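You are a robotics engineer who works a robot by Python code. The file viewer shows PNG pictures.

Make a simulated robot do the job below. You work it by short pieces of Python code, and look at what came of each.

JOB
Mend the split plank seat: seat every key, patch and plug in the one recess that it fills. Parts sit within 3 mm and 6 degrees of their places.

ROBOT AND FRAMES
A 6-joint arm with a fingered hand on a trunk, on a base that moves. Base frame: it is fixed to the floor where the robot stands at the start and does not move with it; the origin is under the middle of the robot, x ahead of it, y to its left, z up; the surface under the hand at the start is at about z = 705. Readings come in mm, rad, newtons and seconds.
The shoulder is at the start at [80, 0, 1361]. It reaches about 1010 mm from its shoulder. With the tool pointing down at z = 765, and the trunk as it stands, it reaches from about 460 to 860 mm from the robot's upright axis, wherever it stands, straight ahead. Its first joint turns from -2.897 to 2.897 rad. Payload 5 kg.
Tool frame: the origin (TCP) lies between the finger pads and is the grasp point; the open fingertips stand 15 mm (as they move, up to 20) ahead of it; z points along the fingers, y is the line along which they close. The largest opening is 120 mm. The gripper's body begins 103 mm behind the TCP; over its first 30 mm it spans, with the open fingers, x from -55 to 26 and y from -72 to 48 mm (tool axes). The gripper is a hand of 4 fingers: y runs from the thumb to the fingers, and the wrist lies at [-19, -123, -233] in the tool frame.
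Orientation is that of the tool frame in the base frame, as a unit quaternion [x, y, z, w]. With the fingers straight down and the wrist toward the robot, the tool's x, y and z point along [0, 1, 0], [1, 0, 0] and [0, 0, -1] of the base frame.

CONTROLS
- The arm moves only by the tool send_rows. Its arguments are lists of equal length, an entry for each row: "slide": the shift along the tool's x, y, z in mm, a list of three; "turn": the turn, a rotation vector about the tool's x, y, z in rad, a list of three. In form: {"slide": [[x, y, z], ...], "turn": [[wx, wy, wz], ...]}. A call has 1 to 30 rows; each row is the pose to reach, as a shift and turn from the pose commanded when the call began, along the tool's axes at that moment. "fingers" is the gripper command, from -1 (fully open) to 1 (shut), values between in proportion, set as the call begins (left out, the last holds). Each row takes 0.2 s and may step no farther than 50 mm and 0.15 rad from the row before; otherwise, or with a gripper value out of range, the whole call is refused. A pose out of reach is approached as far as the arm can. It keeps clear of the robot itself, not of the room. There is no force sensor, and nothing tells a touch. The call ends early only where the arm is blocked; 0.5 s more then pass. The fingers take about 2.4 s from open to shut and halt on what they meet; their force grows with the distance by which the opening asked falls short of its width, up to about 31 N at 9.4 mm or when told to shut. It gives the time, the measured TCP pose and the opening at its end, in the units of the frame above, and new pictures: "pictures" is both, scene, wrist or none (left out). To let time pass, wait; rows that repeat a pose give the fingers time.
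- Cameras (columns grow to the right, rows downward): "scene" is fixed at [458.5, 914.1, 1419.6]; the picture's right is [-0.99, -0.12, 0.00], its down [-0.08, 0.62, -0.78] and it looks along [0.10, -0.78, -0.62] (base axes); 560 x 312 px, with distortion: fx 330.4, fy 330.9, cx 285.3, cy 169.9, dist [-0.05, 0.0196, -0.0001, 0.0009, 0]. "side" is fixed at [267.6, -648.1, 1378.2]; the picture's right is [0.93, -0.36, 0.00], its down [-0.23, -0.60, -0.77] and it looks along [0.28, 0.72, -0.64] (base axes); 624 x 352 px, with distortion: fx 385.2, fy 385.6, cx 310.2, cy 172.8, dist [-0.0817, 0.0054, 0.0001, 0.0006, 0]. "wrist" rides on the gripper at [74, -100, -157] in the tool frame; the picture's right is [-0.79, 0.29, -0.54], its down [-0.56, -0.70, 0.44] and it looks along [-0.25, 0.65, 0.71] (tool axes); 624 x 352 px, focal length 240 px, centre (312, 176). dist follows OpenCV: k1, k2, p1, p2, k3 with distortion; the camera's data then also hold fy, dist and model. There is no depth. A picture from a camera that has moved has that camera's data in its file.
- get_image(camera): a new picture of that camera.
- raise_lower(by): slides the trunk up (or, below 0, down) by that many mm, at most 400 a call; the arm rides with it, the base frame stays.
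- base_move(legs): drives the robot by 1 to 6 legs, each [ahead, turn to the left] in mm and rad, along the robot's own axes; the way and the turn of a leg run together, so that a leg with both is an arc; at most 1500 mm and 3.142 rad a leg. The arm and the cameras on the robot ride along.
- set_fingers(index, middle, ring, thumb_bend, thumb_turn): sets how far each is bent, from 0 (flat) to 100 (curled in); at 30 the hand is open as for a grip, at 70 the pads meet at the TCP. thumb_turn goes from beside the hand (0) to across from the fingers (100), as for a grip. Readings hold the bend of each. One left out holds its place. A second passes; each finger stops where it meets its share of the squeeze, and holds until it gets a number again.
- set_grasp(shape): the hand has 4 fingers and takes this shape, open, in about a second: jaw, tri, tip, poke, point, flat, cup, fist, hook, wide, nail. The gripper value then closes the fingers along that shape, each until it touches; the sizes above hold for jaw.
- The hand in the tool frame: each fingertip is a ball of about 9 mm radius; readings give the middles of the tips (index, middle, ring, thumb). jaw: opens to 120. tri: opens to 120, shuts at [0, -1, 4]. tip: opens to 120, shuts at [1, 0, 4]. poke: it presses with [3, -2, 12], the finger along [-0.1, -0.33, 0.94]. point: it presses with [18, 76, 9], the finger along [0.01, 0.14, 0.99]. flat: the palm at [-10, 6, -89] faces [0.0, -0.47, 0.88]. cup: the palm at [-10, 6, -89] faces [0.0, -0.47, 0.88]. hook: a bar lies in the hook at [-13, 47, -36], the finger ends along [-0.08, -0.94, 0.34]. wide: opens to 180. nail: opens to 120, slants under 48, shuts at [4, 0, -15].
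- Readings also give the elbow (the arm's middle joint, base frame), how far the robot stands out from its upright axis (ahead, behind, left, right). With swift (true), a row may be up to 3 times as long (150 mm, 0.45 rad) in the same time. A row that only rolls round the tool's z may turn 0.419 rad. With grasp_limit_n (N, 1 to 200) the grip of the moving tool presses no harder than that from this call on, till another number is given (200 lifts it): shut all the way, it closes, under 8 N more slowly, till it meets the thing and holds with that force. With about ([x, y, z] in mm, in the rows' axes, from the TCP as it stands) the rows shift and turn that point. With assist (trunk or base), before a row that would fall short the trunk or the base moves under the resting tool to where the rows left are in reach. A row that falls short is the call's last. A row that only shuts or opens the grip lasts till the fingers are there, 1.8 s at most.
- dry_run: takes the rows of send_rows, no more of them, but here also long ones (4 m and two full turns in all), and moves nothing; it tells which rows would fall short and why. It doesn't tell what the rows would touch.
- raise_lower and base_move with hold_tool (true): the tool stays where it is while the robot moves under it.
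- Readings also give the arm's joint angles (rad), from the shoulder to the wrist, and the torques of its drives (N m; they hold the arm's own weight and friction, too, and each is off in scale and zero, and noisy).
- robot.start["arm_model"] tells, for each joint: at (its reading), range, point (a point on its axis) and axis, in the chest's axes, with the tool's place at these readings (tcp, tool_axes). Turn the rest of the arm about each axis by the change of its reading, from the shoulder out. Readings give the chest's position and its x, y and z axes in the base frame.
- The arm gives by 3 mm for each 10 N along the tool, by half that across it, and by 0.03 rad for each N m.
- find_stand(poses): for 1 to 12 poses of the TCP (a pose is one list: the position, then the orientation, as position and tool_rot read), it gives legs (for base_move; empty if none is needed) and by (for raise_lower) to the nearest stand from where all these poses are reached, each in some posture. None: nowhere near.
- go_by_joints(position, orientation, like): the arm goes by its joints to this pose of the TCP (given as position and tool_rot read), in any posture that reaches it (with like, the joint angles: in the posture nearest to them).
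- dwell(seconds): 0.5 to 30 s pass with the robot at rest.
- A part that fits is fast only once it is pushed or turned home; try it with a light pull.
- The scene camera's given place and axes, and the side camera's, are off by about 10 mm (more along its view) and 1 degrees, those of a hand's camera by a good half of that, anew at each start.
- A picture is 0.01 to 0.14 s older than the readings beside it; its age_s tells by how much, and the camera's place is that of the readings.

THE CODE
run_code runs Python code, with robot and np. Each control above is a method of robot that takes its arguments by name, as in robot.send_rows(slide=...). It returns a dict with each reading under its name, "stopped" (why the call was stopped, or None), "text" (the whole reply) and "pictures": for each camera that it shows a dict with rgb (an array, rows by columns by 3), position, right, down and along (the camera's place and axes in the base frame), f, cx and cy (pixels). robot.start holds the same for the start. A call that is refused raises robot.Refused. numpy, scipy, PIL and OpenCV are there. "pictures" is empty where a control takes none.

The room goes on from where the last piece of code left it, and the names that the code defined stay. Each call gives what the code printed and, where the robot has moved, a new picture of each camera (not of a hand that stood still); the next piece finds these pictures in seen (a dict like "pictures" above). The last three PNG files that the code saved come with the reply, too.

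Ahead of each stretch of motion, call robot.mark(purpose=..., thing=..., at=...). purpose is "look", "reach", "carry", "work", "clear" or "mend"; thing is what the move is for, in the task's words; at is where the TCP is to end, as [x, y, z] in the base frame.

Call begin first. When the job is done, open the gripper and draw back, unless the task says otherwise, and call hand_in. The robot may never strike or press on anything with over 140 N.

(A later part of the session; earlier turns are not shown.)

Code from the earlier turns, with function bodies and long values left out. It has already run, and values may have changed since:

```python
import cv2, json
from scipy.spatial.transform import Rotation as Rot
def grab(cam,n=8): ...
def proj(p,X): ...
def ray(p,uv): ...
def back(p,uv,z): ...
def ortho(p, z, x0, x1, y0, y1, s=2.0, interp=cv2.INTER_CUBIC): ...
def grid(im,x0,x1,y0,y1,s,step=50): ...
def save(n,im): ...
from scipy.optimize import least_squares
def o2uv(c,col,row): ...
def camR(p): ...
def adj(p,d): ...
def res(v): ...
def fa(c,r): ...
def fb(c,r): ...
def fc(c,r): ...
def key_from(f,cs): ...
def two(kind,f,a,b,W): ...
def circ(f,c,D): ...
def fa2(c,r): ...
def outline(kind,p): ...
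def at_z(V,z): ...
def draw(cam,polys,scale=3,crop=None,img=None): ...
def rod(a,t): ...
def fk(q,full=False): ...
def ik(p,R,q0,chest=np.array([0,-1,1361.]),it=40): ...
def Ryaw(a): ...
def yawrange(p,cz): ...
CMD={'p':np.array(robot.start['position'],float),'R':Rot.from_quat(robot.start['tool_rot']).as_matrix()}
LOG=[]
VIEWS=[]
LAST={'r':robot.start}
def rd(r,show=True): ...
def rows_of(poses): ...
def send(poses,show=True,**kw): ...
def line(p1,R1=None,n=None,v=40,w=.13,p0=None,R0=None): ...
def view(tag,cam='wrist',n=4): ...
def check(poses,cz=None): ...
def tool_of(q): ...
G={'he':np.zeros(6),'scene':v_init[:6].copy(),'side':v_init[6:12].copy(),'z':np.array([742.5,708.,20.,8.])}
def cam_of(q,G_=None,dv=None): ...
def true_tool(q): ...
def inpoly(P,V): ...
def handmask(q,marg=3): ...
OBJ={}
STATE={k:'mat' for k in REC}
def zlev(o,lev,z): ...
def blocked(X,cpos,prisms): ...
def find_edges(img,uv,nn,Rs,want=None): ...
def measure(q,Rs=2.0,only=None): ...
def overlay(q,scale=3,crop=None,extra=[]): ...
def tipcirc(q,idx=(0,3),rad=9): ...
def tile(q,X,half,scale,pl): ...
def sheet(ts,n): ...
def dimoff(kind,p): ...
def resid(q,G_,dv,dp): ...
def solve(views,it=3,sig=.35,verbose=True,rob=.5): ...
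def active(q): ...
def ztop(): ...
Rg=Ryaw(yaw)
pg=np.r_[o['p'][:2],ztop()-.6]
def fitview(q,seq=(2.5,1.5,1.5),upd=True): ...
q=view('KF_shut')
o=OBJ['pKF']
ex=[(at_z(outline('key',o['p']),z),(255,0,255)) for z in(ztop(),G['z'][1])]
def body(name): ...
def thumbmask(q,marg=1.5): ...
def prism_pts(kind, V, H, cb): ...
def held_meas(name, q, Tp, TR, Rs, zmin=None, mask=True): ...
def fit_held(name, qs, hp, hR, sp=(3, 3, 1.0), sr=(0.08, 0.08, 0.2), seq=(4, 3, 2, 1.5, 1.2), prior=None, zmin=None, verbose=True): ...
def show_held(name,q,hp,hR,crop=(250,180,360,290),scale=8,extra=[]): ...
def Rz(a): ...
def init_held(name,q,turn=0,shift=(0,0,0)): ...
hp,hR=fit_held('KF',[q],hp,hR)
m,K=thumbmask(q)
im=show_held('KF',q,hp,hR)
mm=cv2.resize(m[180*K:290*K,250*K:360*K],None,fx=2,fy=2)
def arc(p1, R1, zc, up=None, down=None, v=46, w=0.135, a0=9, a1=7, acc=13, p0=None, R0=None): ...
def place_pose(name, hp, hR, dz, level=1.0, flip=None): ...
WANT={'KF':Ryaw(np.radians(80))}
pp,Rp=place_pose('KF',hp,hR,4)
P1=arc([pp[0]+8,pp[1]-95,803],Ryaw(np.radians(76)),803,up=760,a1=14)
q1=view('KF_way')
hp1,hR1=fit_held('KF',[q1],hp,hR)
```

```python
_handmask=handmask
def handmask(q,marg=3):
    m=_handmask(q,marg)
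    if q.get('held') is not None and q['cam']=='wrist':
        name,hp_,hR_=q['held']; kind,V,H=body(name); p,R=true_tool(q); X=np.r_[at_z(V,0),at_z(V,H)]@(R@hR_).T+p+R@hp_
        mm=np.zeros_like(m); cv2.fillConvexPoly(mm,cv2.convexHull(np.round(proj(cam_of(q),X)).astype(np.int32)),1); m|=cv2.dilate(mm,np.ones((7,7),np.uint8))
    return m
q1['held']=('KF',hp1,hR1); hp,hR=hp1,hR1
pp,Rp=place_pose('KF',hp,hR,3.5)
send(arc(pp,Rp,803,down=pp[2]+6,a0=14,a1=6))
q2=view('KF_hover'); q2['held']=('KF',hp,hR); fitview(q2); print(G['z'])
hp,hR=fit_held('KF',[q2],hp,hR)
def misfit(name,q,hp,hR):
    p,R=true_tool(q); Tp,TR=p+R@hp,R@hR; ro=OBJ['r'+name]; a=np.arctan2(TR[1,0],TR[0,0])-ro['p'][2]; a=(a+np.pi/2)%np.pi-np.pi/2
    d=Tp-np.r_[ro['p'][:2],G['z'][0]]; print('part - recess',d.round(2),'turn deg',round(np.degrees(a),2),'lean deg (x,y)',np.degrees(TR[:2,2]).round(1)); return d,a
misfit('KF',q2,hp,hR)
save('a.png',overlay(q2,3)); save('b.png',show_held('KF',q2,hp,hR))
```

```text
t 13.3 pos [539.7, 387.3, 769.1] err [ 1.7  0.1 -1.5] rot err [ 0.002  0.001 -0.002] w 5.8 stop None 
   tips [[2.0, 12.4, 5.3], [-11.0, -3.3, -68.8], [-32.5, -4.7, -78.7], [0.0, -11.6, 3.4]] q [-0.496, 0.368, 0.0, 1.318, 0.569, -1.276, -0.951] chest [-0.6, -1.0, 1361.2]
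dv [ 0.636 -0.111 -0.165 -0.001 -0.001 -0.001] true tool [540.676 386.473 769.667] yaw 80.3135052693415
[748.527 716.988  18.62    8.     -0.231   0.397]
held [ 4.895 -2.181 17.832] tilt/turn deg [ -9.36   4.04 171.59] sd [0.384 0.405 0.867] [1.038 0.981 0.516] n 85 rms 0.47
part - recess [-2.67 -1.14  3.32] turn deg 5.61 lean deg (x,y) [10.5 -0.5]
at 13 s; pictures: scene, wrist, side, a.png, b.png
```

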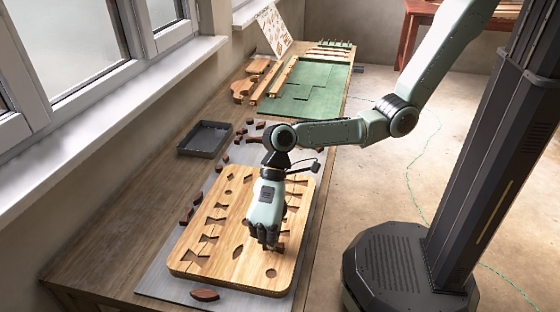

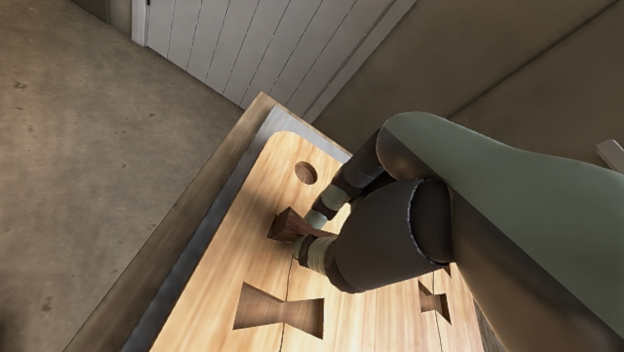

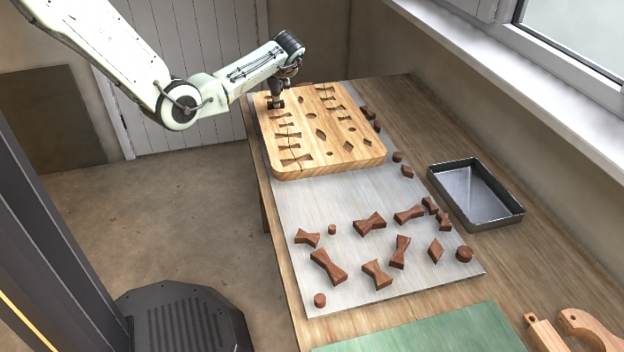

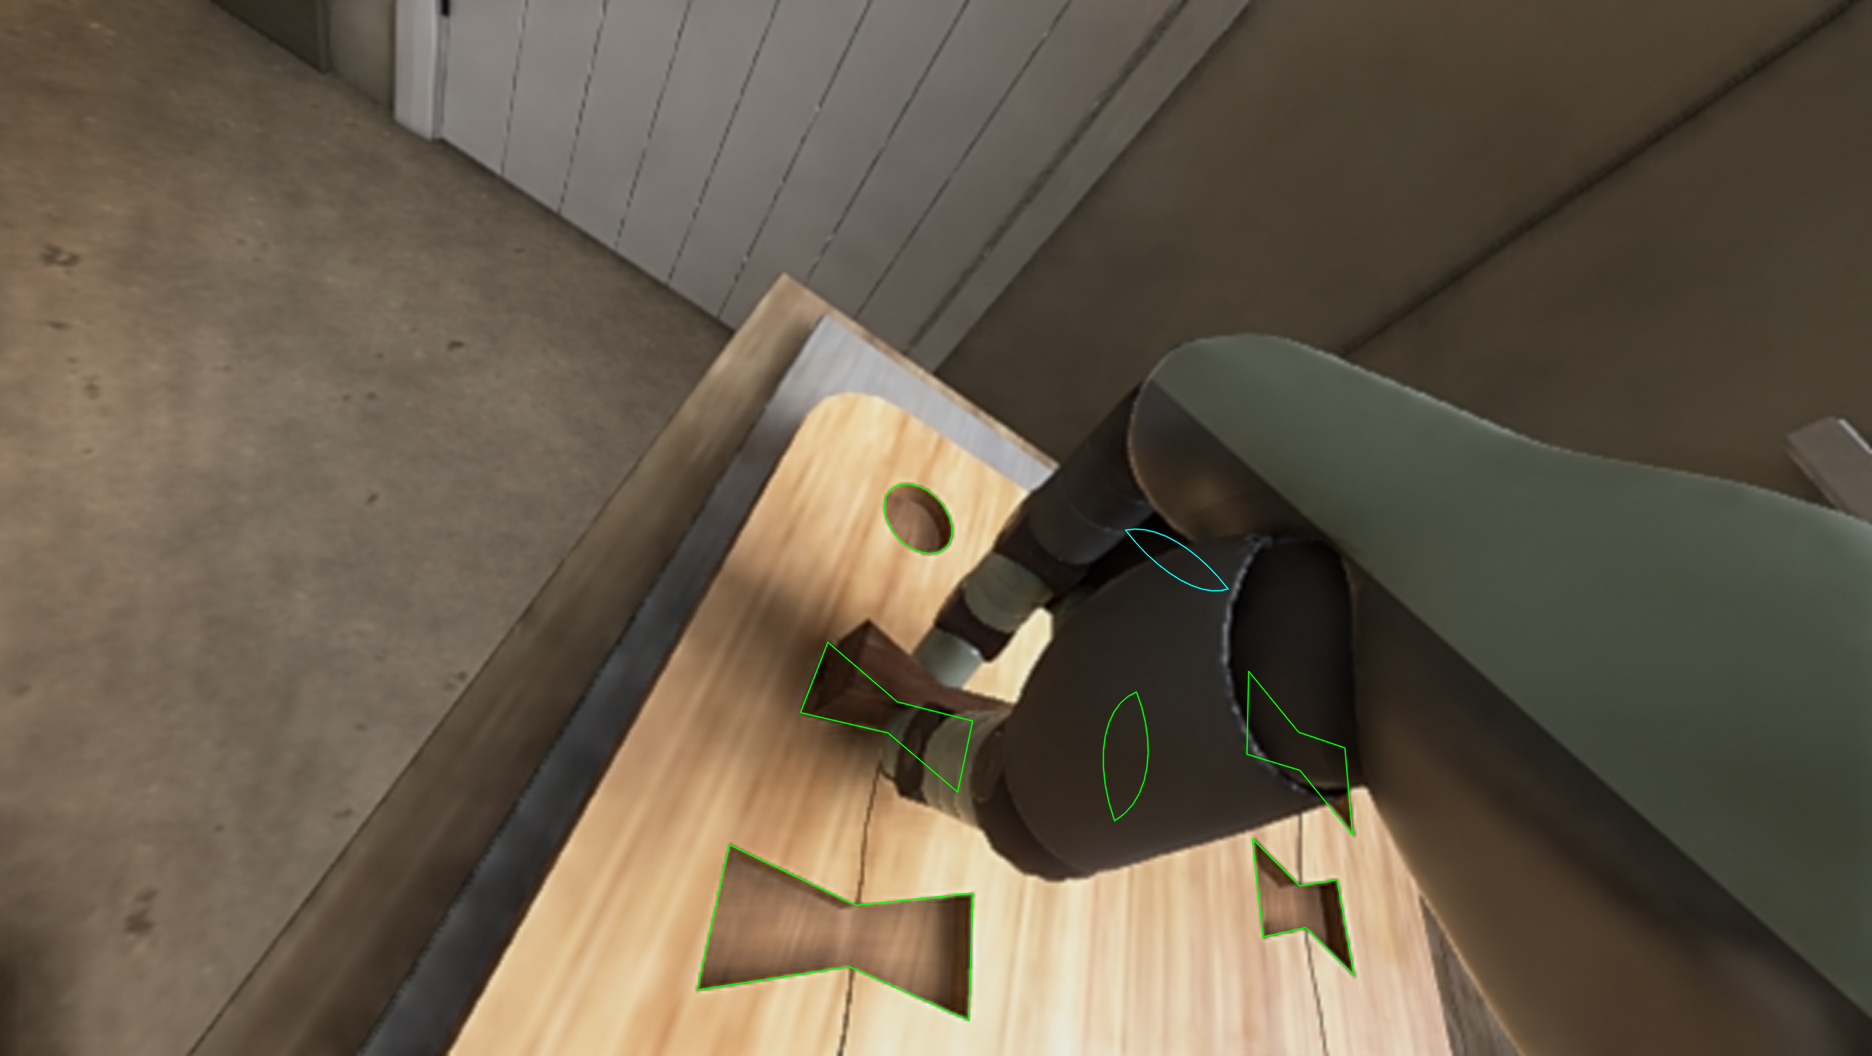

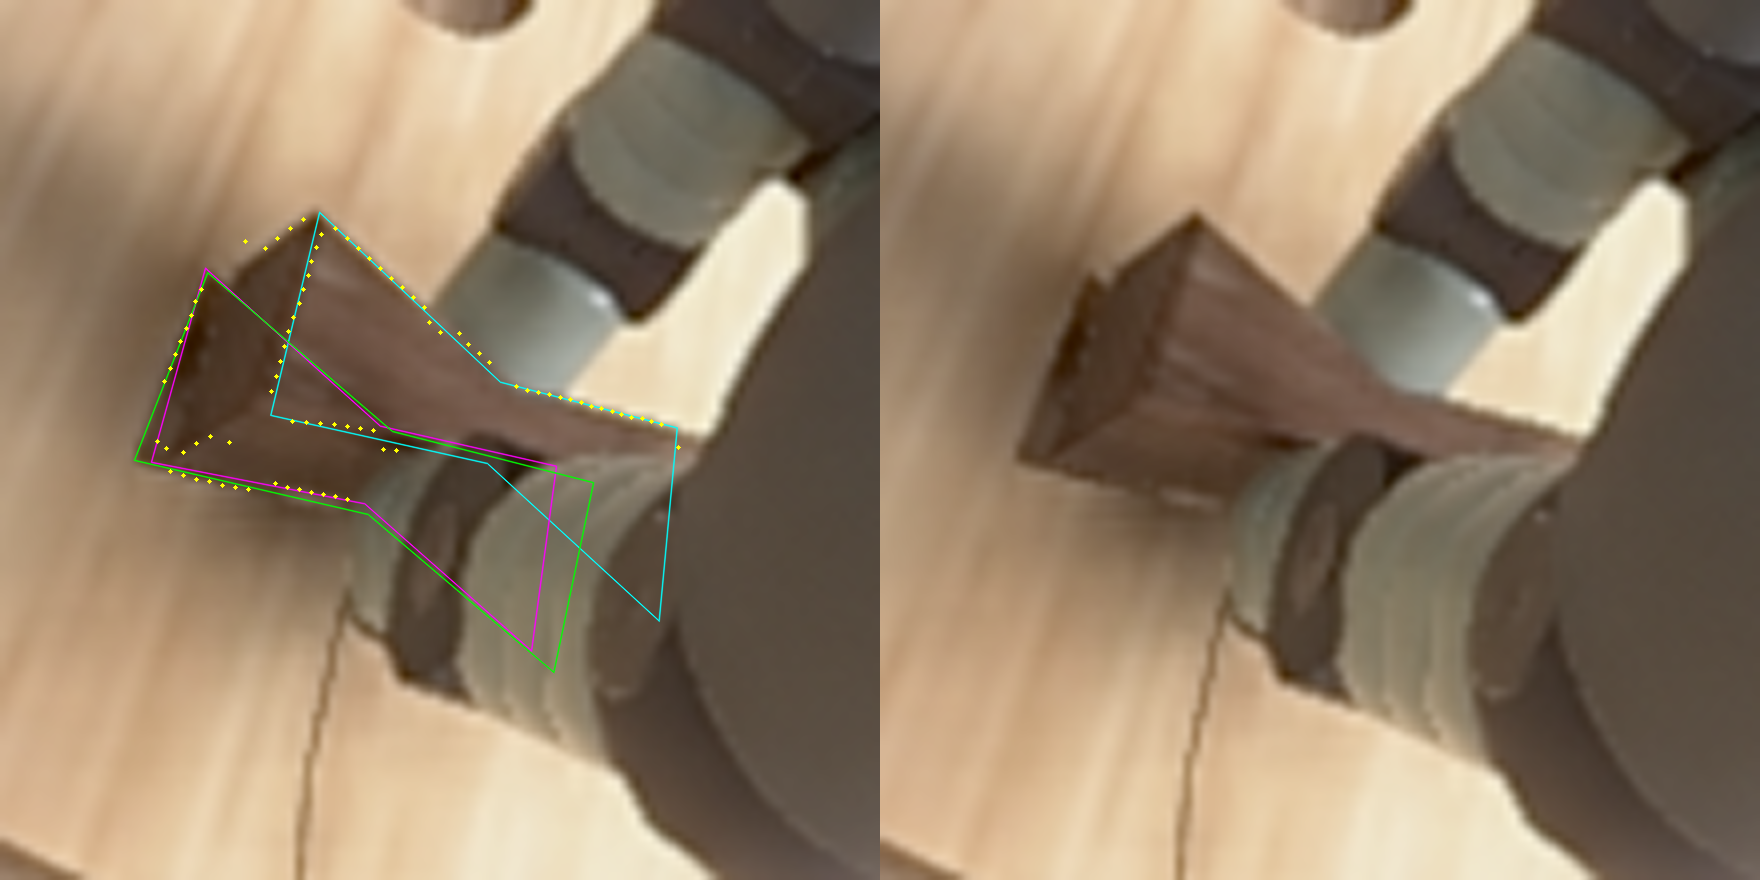

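```python
_held_meas=held_meas
def held_meas(name,q,Tp,TR,Rs,zmin=None,mask=True):
    M=_held_meas(name,q,Tp,TR,Rs,zmin,mask)
    if q.get('toponly'): M=M[(M[:,8]!=2)&(M[:,2]>7)]
    return M
q2['toponly']=True
pri=(np.array([.8,0,19.3]),hR1)
for qs in([q1],[q2],[q1,q2]):
    hp,hR=fit_held('KF',qs,hp1,hR1,sp=(2,2,.15),sr=(.04,.04,.1),seq=(1.5,1.2,1.2),prior=pri); misfit('KF',q2,hp,hR)
q2['held']=('KF',hp,hR); fitview(q2); misfit('KF',q2,hp,hR)
print(tool_of(q2)[0],CMD['p'],np.degrees(Rot.from_matrix(true_tool(q2)[1]@CMD['R'].T).as_rotvec()))
for v_ in VIEWS:
    if v_['cam']=='wrist' and 'cmd_p' in v_['log']: print(v_['tag'],true_tool(v_)[0]-v_['log']['cmd_p'],tool_of(v_)[0]-v_['log']['cmd_p'],v_['log']['position']-v_['log']['cmd_p'],Rot.from_matrix(true_tool(v_)[1]@v_['log']['cmd_R'].T).as_rotvec())
print(OBJ['rKF']['p'],OBJ['pKF']['p'])
s1=view('KF_hover','scene',3); s2=view('KF_hover','side',3)
def held_polys(name,q,hp,hR):
    kind,V,H=body(name); p,R=true_tool(q); return [(at_z(V,z)@(R@hR).T+p+R@hp,col) for z,col in((H,(0,255,255)),(0,(255,0,255)))]
X=np.r_[OBJ['rKF']['p'][:2],755]
save('a.png',sheet([tile(s,X,18,20,pl) for s in(s1,s2) for pl in(held_polys('KF',q2,hp,hR),[])],2)); save('b.png',show_held('KF',q2,hp,hR))
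```

```text
held [ 0.339 -0.606 19.281] tilt/turn deg [  1.19   3.61 176.77] sd [0.181 0.185 0.149] [0.869 0.986 0.613] n 86 rms 0.26
part - recess [ 2.07 -0.27  1.86] turn deg -0.13 lean deg (x,y) [0.1 0.7]
held [ 0.916 -0.36  19.297] tilt/turn deg [  0.66   1.95 177.02] sd [0.436 0.473 0.15 ] [1.85  1.632 0.946] n 55 rms 0.2
part - recess [1.54 0.07 1.87] turn deg -0.36 lean deg (x,y) [ 0.3 -1. ]
held [ 0.363 -0.644 19.27 ] tilt/turn deg [  1.44   3.53 177.07] sd [0.169 0.163 0.149] [0.717 0.82  0.512] n 143 rms 0.3
part - recess [ 2.04 -0.3   1.87] turn deg -0.45 lean deg (x,y) [-0.2  0.7]
dv [ 0.636 -0.11  -0.168 -0.001 -0.001 -0.001] true tool [540.677 386.474 769.67 ] yaw 80.31448026747073
part - recess [ 2.03 -0.31  1.88] turn deg -0.45 lean deg (x,y) [-0.2  0.7]
[541.32  386.485 769.495] [537.979 387.17  770.558] [ 0.029 -0.175 -0.163]
in1 [-0.07  -0.955  0.718] [-0.163 -0.335  1.132] [-0.4  0.6  0.9] [-0.001 -0.002  0.   ]
in2 [0.115 0.57  1.219] [0.804 0.738 0.62 ] [0.3 0.7 1.8] [ 0.004 -0.002 -0.005]
in3 [-0.777  0.174  0.662] [-0.776 -0.511  1.58 ] [-0.7  0.3  1. ] [ 0.004  0.001 -0.   ]
KF_open [-0.35  -0.576  0.586] [-0.407 -0.486  0.353] [ 0.971 -1.417 -0.214] [-0.002 -0.002 -0.003]
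KF_shut [-0.219 -0.732  0.834] [-0.377 -0.642  0.598] [ 1.071 -1.517  0.086] [-0.002 -0.003 -0.003]
KF_way [1.72  0.325 0.065] [0.983 0.415 0.241] [-0.179  0.872 -0.6  ] [-0.008 -0.002  0.001]
KF_hover [ 2.697 -0.696 -0.888] [ 3.341 -0.685 -1.063] [ 1.721  0.13  -1.458] [ 0.001 -0.003 -0.003]
[537.965 387.225  -0.11   51.458  22.591   9.934] [ 518.087 -169.44    -0.188   50.72    21.318    8.749]
at 13 s; pictures: a.png, b.png
```

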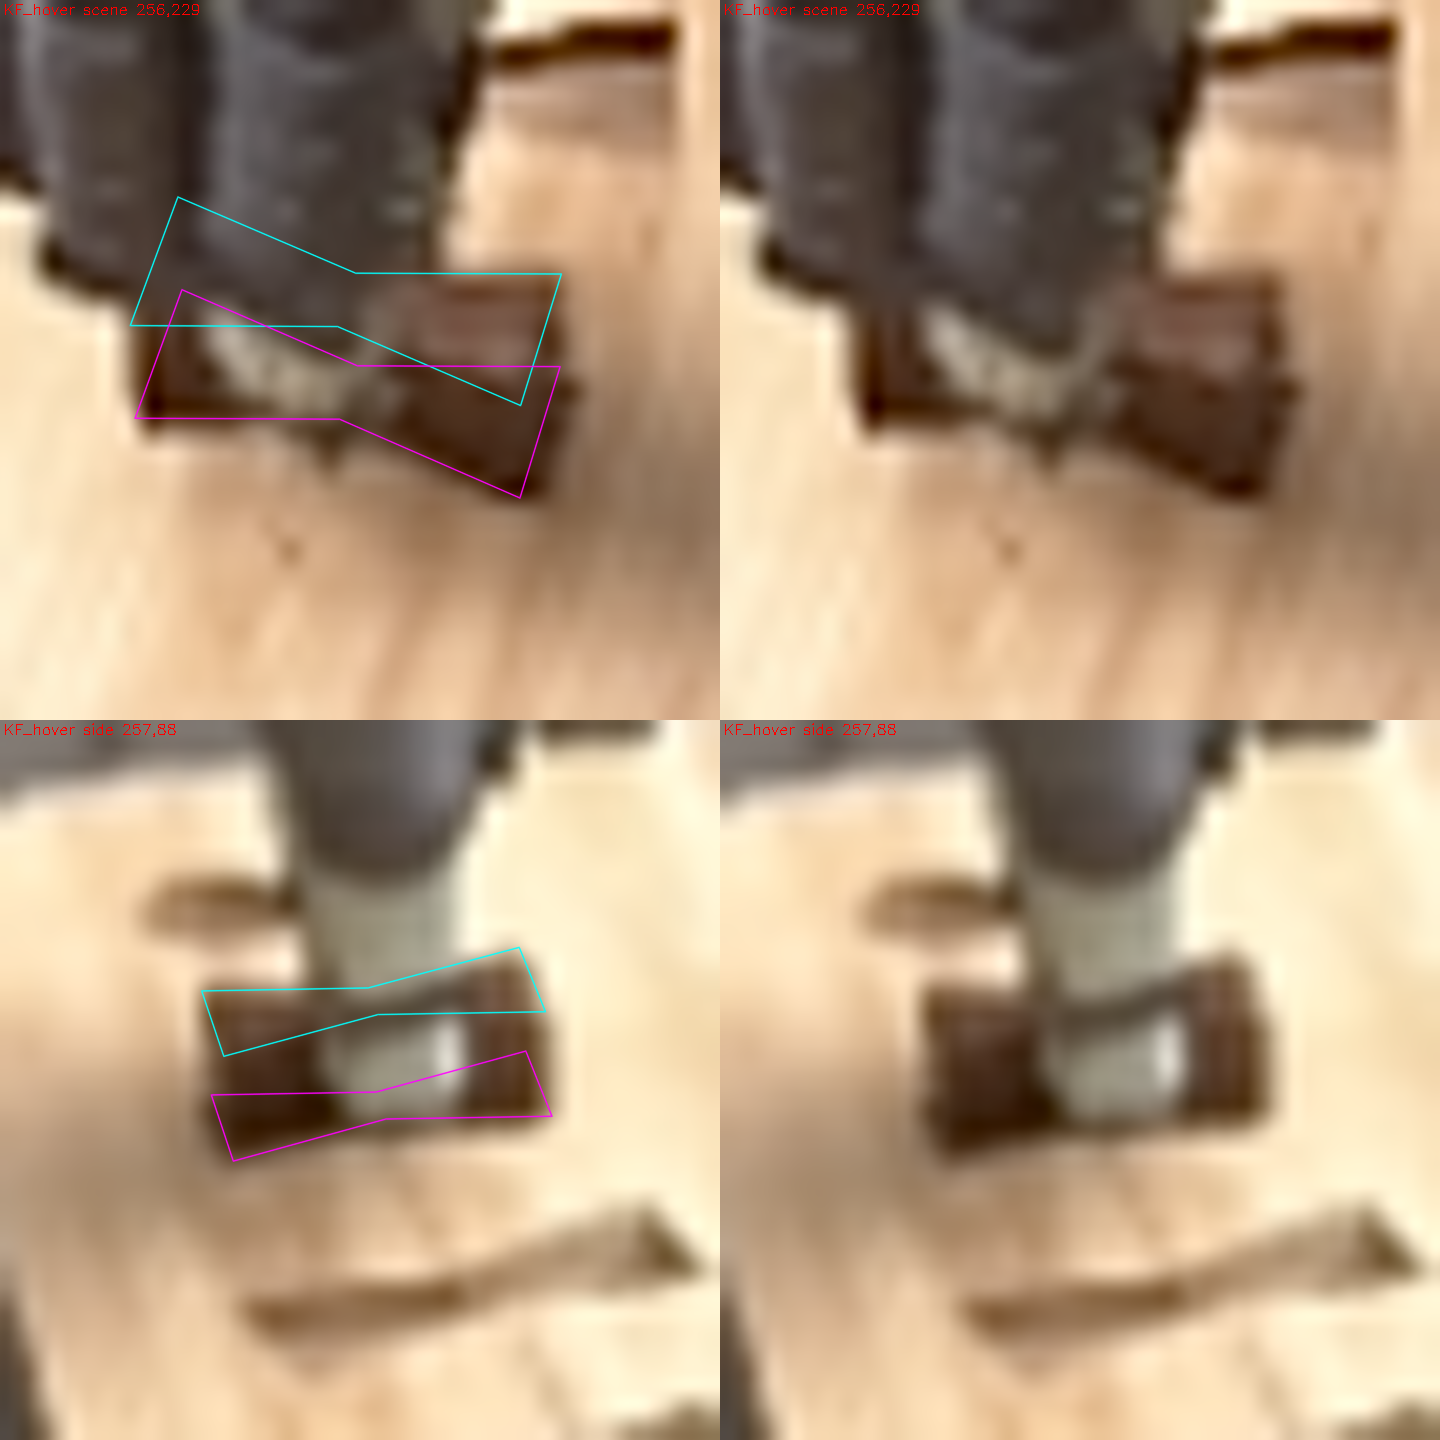

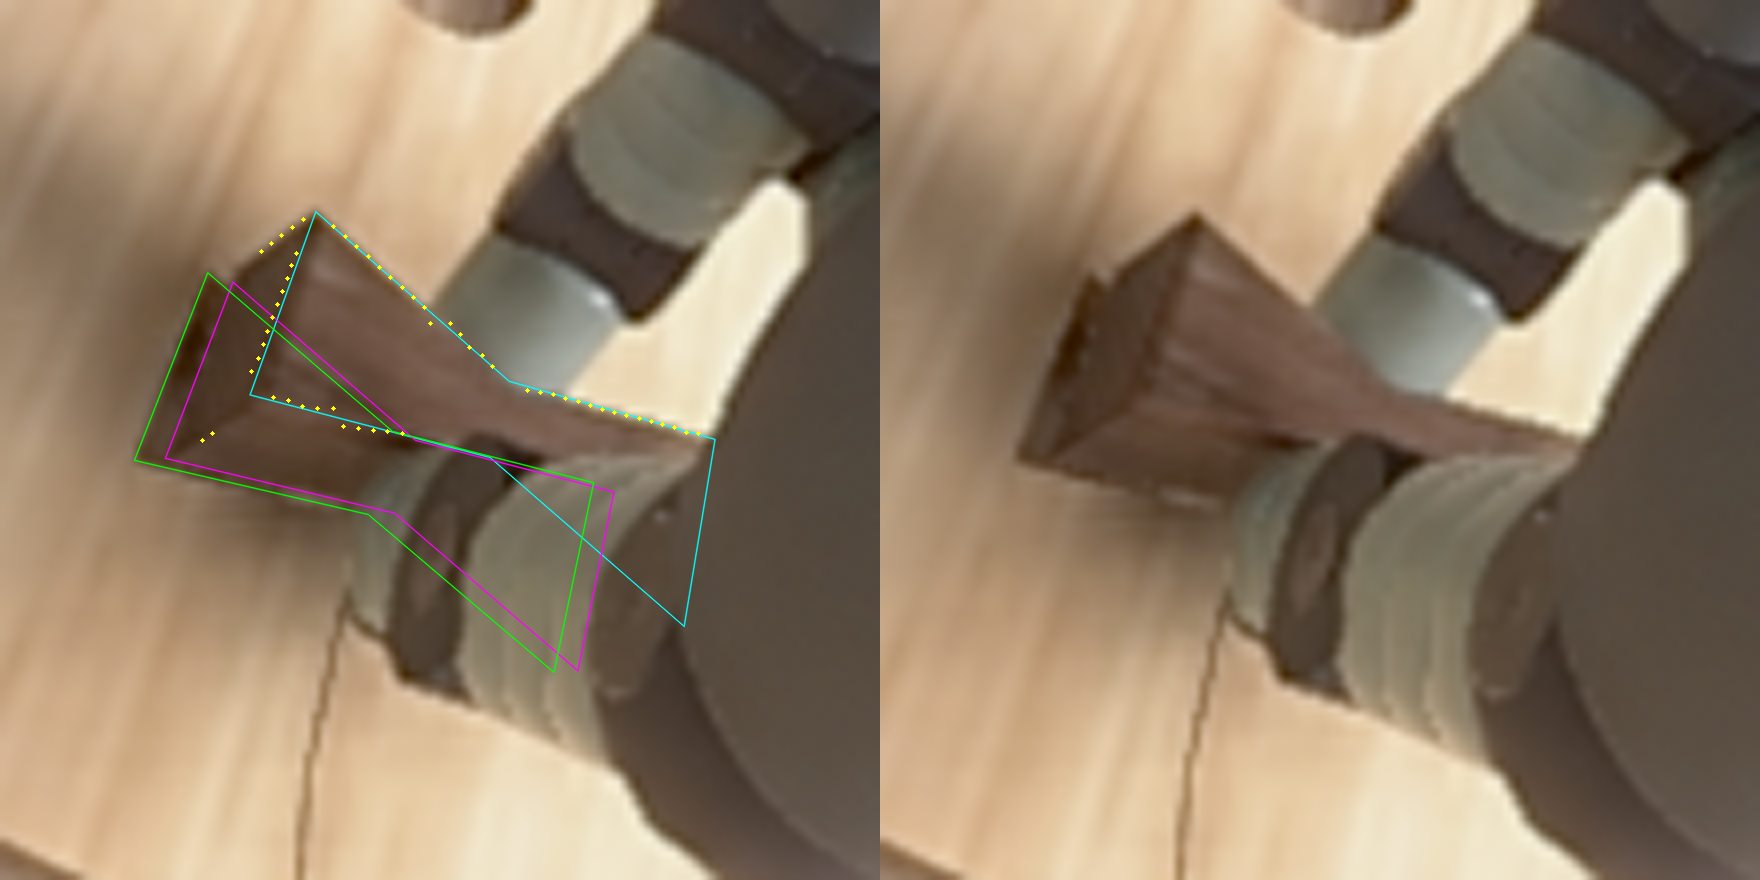

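```python
def nudge(d,a=0.,about=None):
    # shift the commanded pose by d and turn it about the vertical through the TCP
    return (CMD['p']+np.array(d,float),Rz(a)@CMD['R'])
send([nudge([-2.03,.3,-1.0],np.radians(.3))])
q3=view('KF_rim'); q3['held']=('KF',hp,hR); q3['toponly']=True; fitview(q3); misfit('KF',q3,hp,hR)
print('moved',true_tool(q3)[0]-true_tool(q2)[0])
q3['HM']=[]; save('b.png',show_held('KF',q3,hp,hR))
```

```text
t 13.7 pos [538.4, 385.7, 767.5] err [ 2.5 -1.8 -2.1] rot err [-0.001 -0.001 -0.008] w 5.8 stop None 
   tips [[2.0, 12.4, 5.3], [-11.0, -3.3, -68.8], [-32.5, -4.7, -78.7], [0.0, -11.6, 3.4]] q [-0.497, 0.363, 0.0, 1.321, 0.569, -1.274, -0.951] chest [-0.6, -1.1, 1361.2]
dv [-0.799  0.041  0.274  0.    -0.001  0.   ] true tool [538.185 386.076 768.706] yaw 80.30512094367207
part - recess [-0.11 -0.78  0.88] turn deg -0.51 lean deg (x,y) [-0.1  0.7]
moved [-2.001 -0.445 -1.146]
at 14 s; pictures: scene, wrist, side, b.png
```

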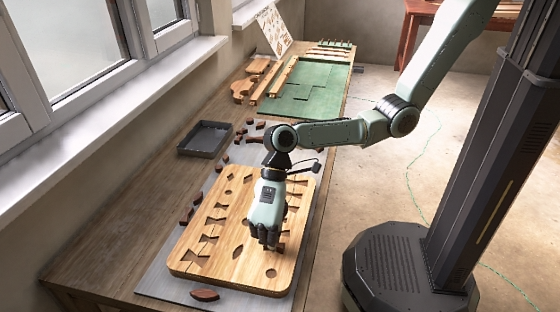

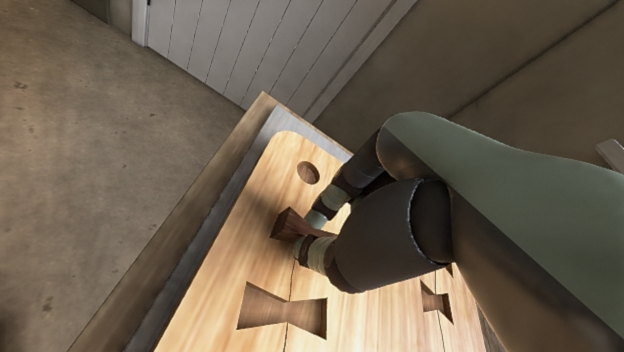

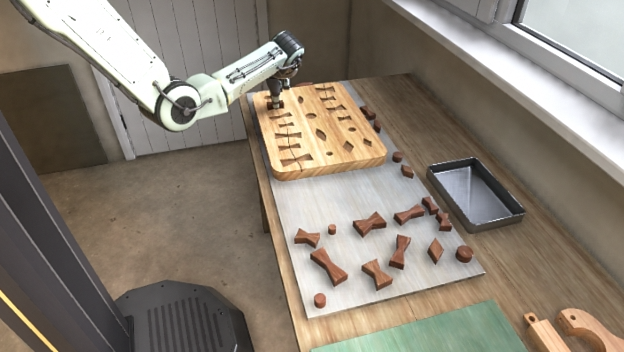

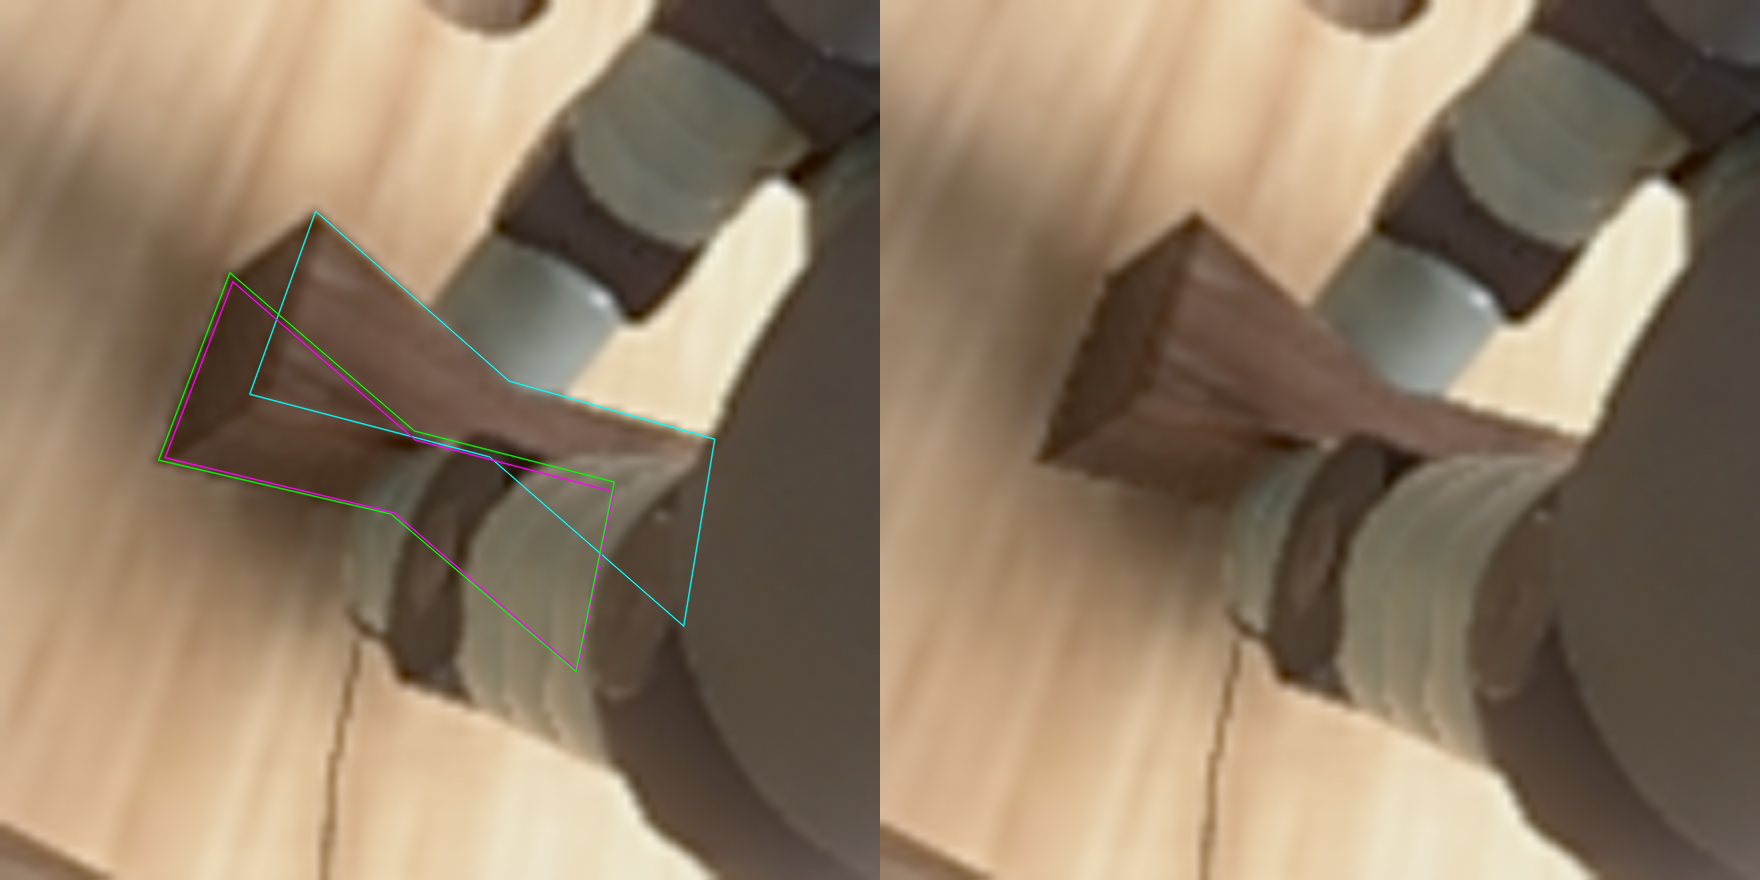

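```python
a=nudge([.1,.75,-.4],np.radians(.2)); send([a,(a[0]-[0,0,1.5],a[1]),(a[0]-[0,0,3.2],a[1])])
q4=view('KF_in'); q4['held']=('KF',hp,hR); q4['toponly']=True; fitview(q4); misfit('KF',q4,hp,hR)
print('moved',true_tool(q4)[0]-true_tool(q3)[0], LAST['r']['joint torques'],LOG[-2]['joint torques'])
hp4,hR4=fit_held('KF',[q4],hp,hR,sp=(2,2,.3),sr=(.04,.04,.1),seq=(2,1.5,1.2)); misfit('KF',q4,hp4,hR4)
save('b.png',show_held('KF',q4,hp,hR))
```

```text
t 14.8 pos [538.0, 388.1, 766.3] err [ 2.  -0.1  0.3] rot err [-0.     0.001 -0.003] w 5.8 stop None 
   tips [[2.0, 12.4, 5.3], [-11.0, -3.3, -68.8], [-32.5, -4.7, -78.7], [1.2, -11.9, 3.0]] q [-0.499, 0.368, 0.0, 1.306, 0.572, -1.269, -0.963] chest [-0.6, -1.4, 1361.2]
dv [-0.333 -0.135 -0.318 -0.    -0.001  0.001] true tool [538.351 387.215 766.187] yaw 80.81904118872619
part - recess [ 0.23  0.33 -1.58] turn deg -0.02 lean deg (x,y) [-0.2  0.7]
moved [ 0.279  1.069 -2.421] [-0.33, 21.54, 0.28, 9.72, 1.49, 0.86, 0.04] [-0.68, 22.08, 0.77, 9.97, 1.45, 0.84, 0.01]
held [ 1.002 -0.764 19.256] tilt/turn deg [  0.56   2.78 177.46] sd [0.443 0.494 0.298] [1.889 1.711 0.997] n 49 rms 0.1
part - recess [-0.42  0.31 -1.56] turn deg -0.37 lean deg (x,y) [ 0.6 -0.2]
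at 15 s; pictures: scene, wrist, side, b.png
```

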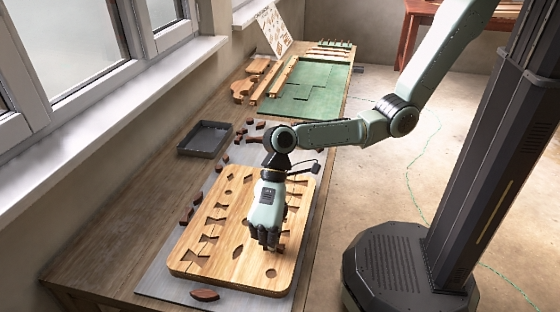

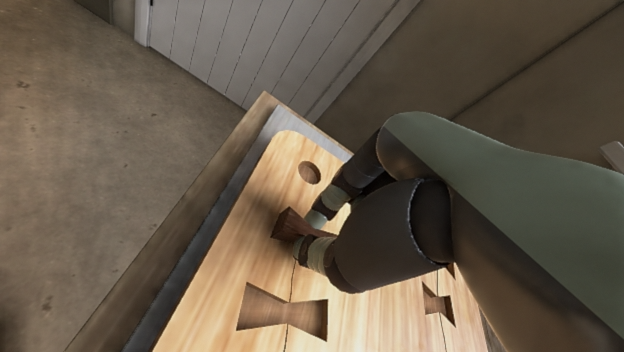

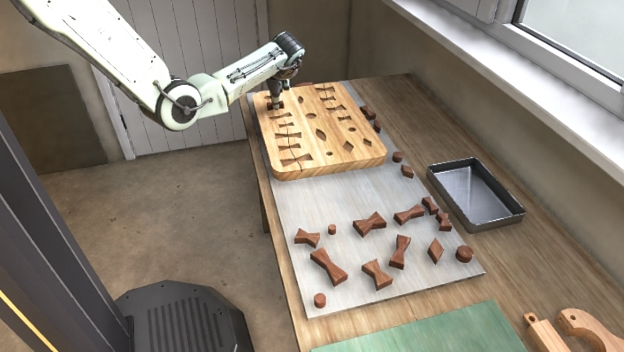

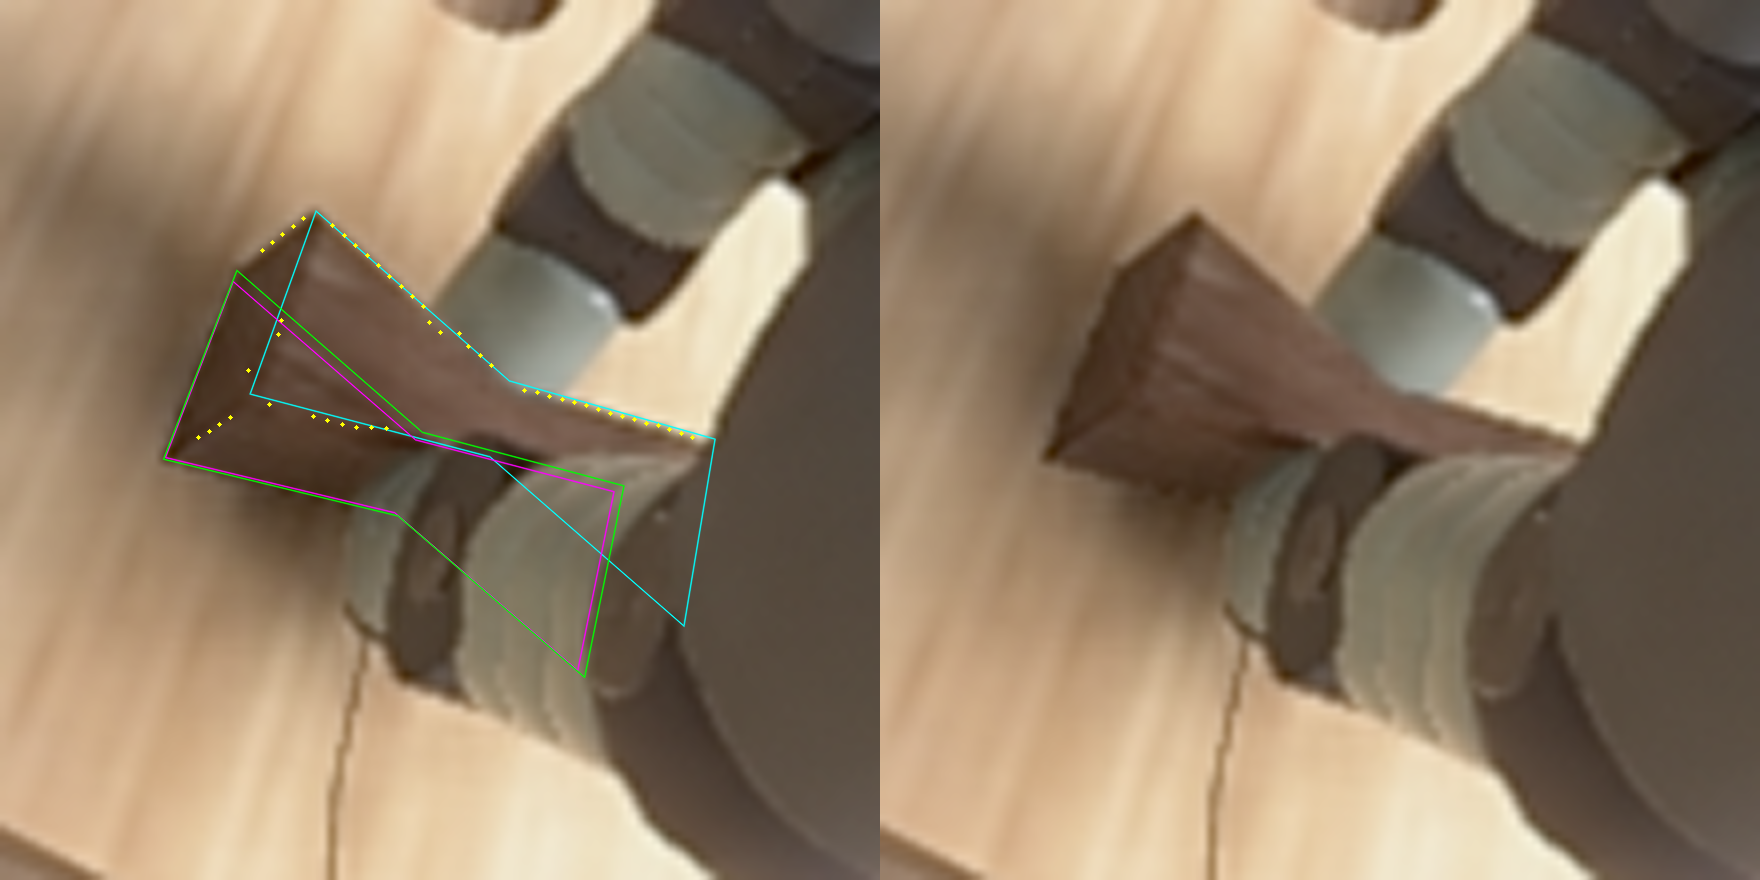

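```python
a=nudge([0,0,-1.7]); send([a,(a[0]-[0,0,1.7],a[1])])
q5=view('KF_in2'); q5['held']=('KF',hp,hR); q5['toponly']=True; fitview(q5); misfit('KF',q5,hp,hR)
print('moved',true_tool(q5)[0]-true_tool(q4)[0], LAST['r']['joint torques'])
hp4,hR4=fit_held('KF',[q5],hp,hR,sp=(2,2,.3),sr=(.04,.04,.1),seq=(2,1.5,1.2)); misfit('KF',q5,hp4,hR4)
save('b.png',show_held('KF',q5,hp,hR))
```

```text
t 15.3 pos [537.8, 388.0, 764.4] err [ 1.8 -0.2  1.8] rot err [-0.     0.001 -0.003] w 5.8 stop None 
   tips [[2.0, 12.4, 5.3], [-11.0, -3.3, -68.8], [-32.5, -4.7, -78.7], [1.2, -11.9, 3.0]] q [-0.499, 0.37, 0.0, 1.299, 0.572, -1.265, -0.967] chest [-0.9, -1.7, 1361.2]
dv [-0.426 -0.861 -0.774 -0.002  0.002 -0.   ] true tool [538.411 387.583 764.831] yaw 80.81981234164707
part - recess [ 0.44  0.51 -2.79] turn deg -0.02 lean deg (x,y) [-0.1  0.7]
moved [ 0.134  0.119 -1.176] [0.18, 19.64, 0.87, 8.62, 1.24, 0.77, 0.09]
held [ 1.085 -0.797 19.256] tilt/turn deg [  0.66   2.76 177.62] sd [0.44  0.496 0.298] [1.901 1.714 1.002] n 45 rms 0.13
part - recess [-0.3   0.47 -2.77] turn deg -0.54 lean deg (x,y) [ 0.6 -0.2]
at 15 s; pictures: scene, wrist, side, b.png
```

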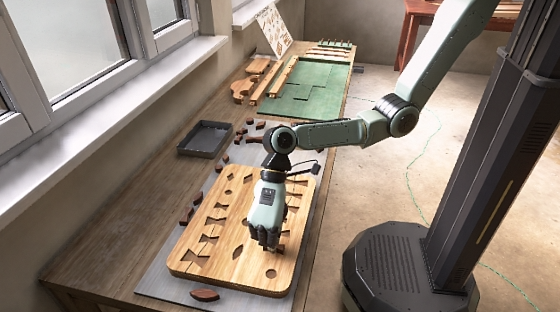

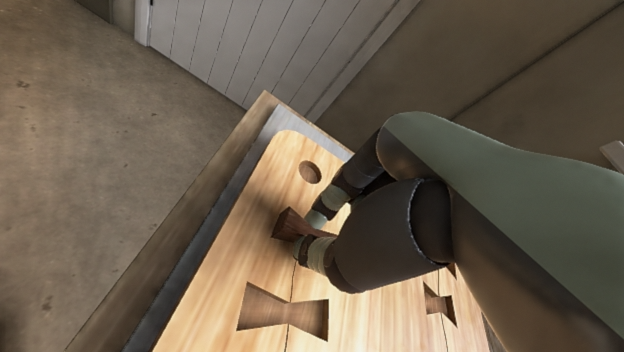

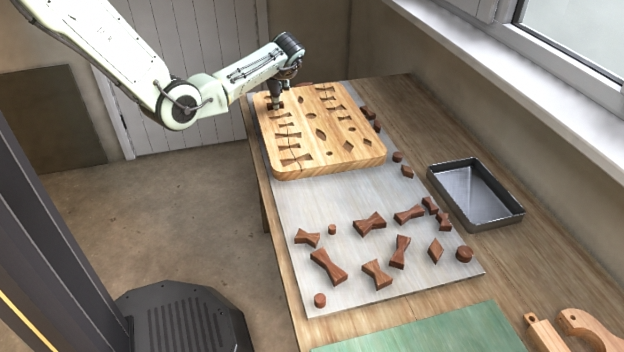

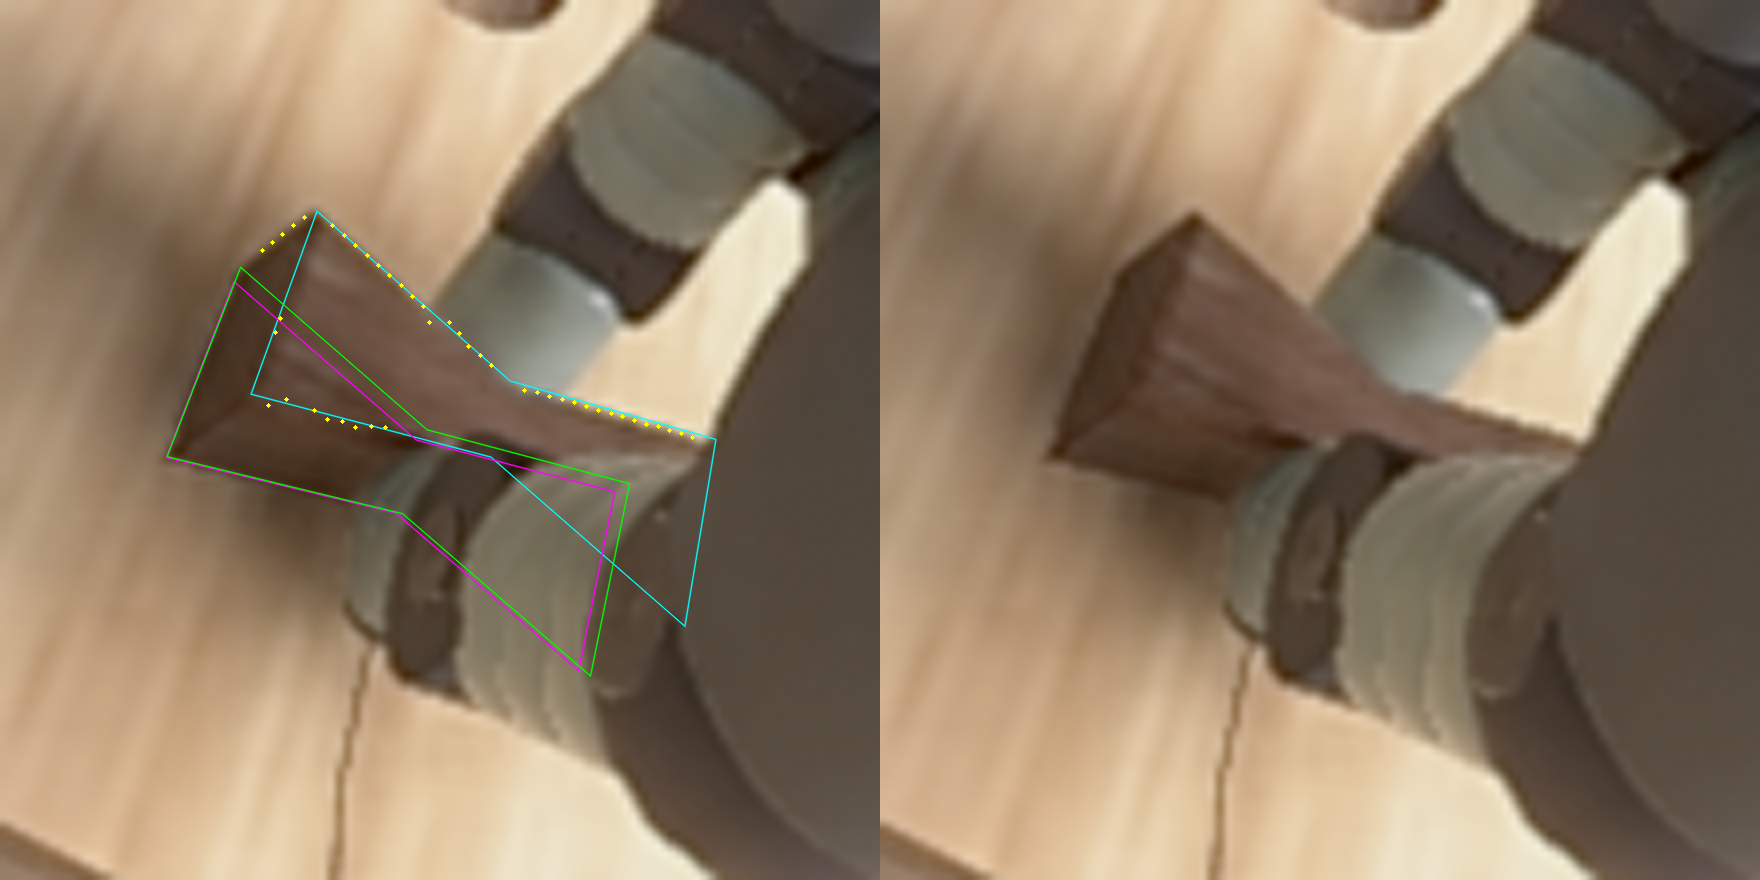

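```python
robot.mark(purpose='clear',thing='slim butterfly key',at=(CMD['p']+[0,0,14]).tolist())
a=nudge([0,0,1.5]); send([a],fingers=0.6)
q6=view('KF_rel'); q6['held']=('KF',hp,hR); fitview(q6)
def fit_seat(name,q,d0=(0,2,4,6,8),verbose=True):
    # try the part at several depths in its recess, then free its pose
    ro=OBJ['r'+name]; p,R=true_tool(q); out=[]
    for d in np.arange(-1,10.1,.5):
        M=_held_meas(name,q,np.r_[ro['p'][:2],G['z'][0]-d],Rz(ro['p'][2]),1.5,zmin=G['z'][0]+2)
        X=M[:,:3]@Rz(ro['p'][2]).T+np.r_[ro['p'][:2],G['z'][0]-d]; e=((proj(cam_of(q),X)-M[:,3:5])*M[:,5:7]).sum(1)
        out.append((float((M[:,7]*np.exp(-.5*(e/.45)**2)).sum()),d))
    d=max(out)[1]
    if verbose: print('depth scores',[(d_,round(s_)) for s_,d_ in out])
    h,HRr=R.T@(np.r_[ro['p'][:2],G['z'][0]-d]-p),R.T@Rz(ro['p'][2])
    h,HRr=fit_held(name,[q],h,HRr,sp=(.3,.3,3),sr=(.03,.03,.02),seq=(1.5,1.2,1.2),zmin=G['z'][0]+2,verbose=verbose); misfit(name,q,h,HRr)
    return h,HRr
h6,R6=fit_seat('KF',q6)
save('b.png',show_held('KF',q6,h6,R6))
```

```text
t 16.0 pos [537.4, 388.4, 764.7] err [1.4 0.2 0.6] rot err [-0.     0.001 -0.003] w 7.8 stop None 
   tips [[2.3, 13.9, 5.1], [-11.0, -3.3, -68.8], [-32.5, -4.7, -78.7], [1.5, -12.8, 3.2]] q [-0.499, 0.368, 0.0, 1.302, 0.572, -1.265, -0.965] chest [-0.8, -1.3, 1361.2]
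dv [-0.396 -0.79  -0.619 -0.002  0.    -0.001] true tool [538.014 388.091 764.753] yaw 80.84260127533186
depth scores [(np.float64(-1.0), 6), (np.float64(-0.5), 8), (np.float64(0.0), 11), (np.float64(0.5), 19), (np.float64(1.0), 28), (np.float64(1.5), 29), (np.float64(2.0), 21), (np.float64(2.5), 12), (np.float64(3.0), 6), (np.float64(3.5), 3), (np.float64(4.0), 3), (np.float64(4.5), 4), (np.float64(5.0), 4), (np.float64(5.5), 4), (np.float64(6.0), 4), (np.float64(6.5), 4), (np.float64(7.0), 5), (np.float64(7.5), 4), (np.float64(8.0), 3), (np.float64(8.5), 4), (np.float64(9.0), 5), (np.float64(9.5), 5), (np.float64(10.0), 3)]
held [ 0.777 -1.327 18.538] tilt/turn deg [  2.12   3.92 178.06] sd [0.21  0.281 0.694] [1.37  1.06  0.632] n 44 rms 0.14
part - recess [-0.33  0.21 -2.06] turn deg -1.04 lean deg (x,y) [-0.7  1.2]
at 16 s; pictures: scene, wrist, side, b.png
```

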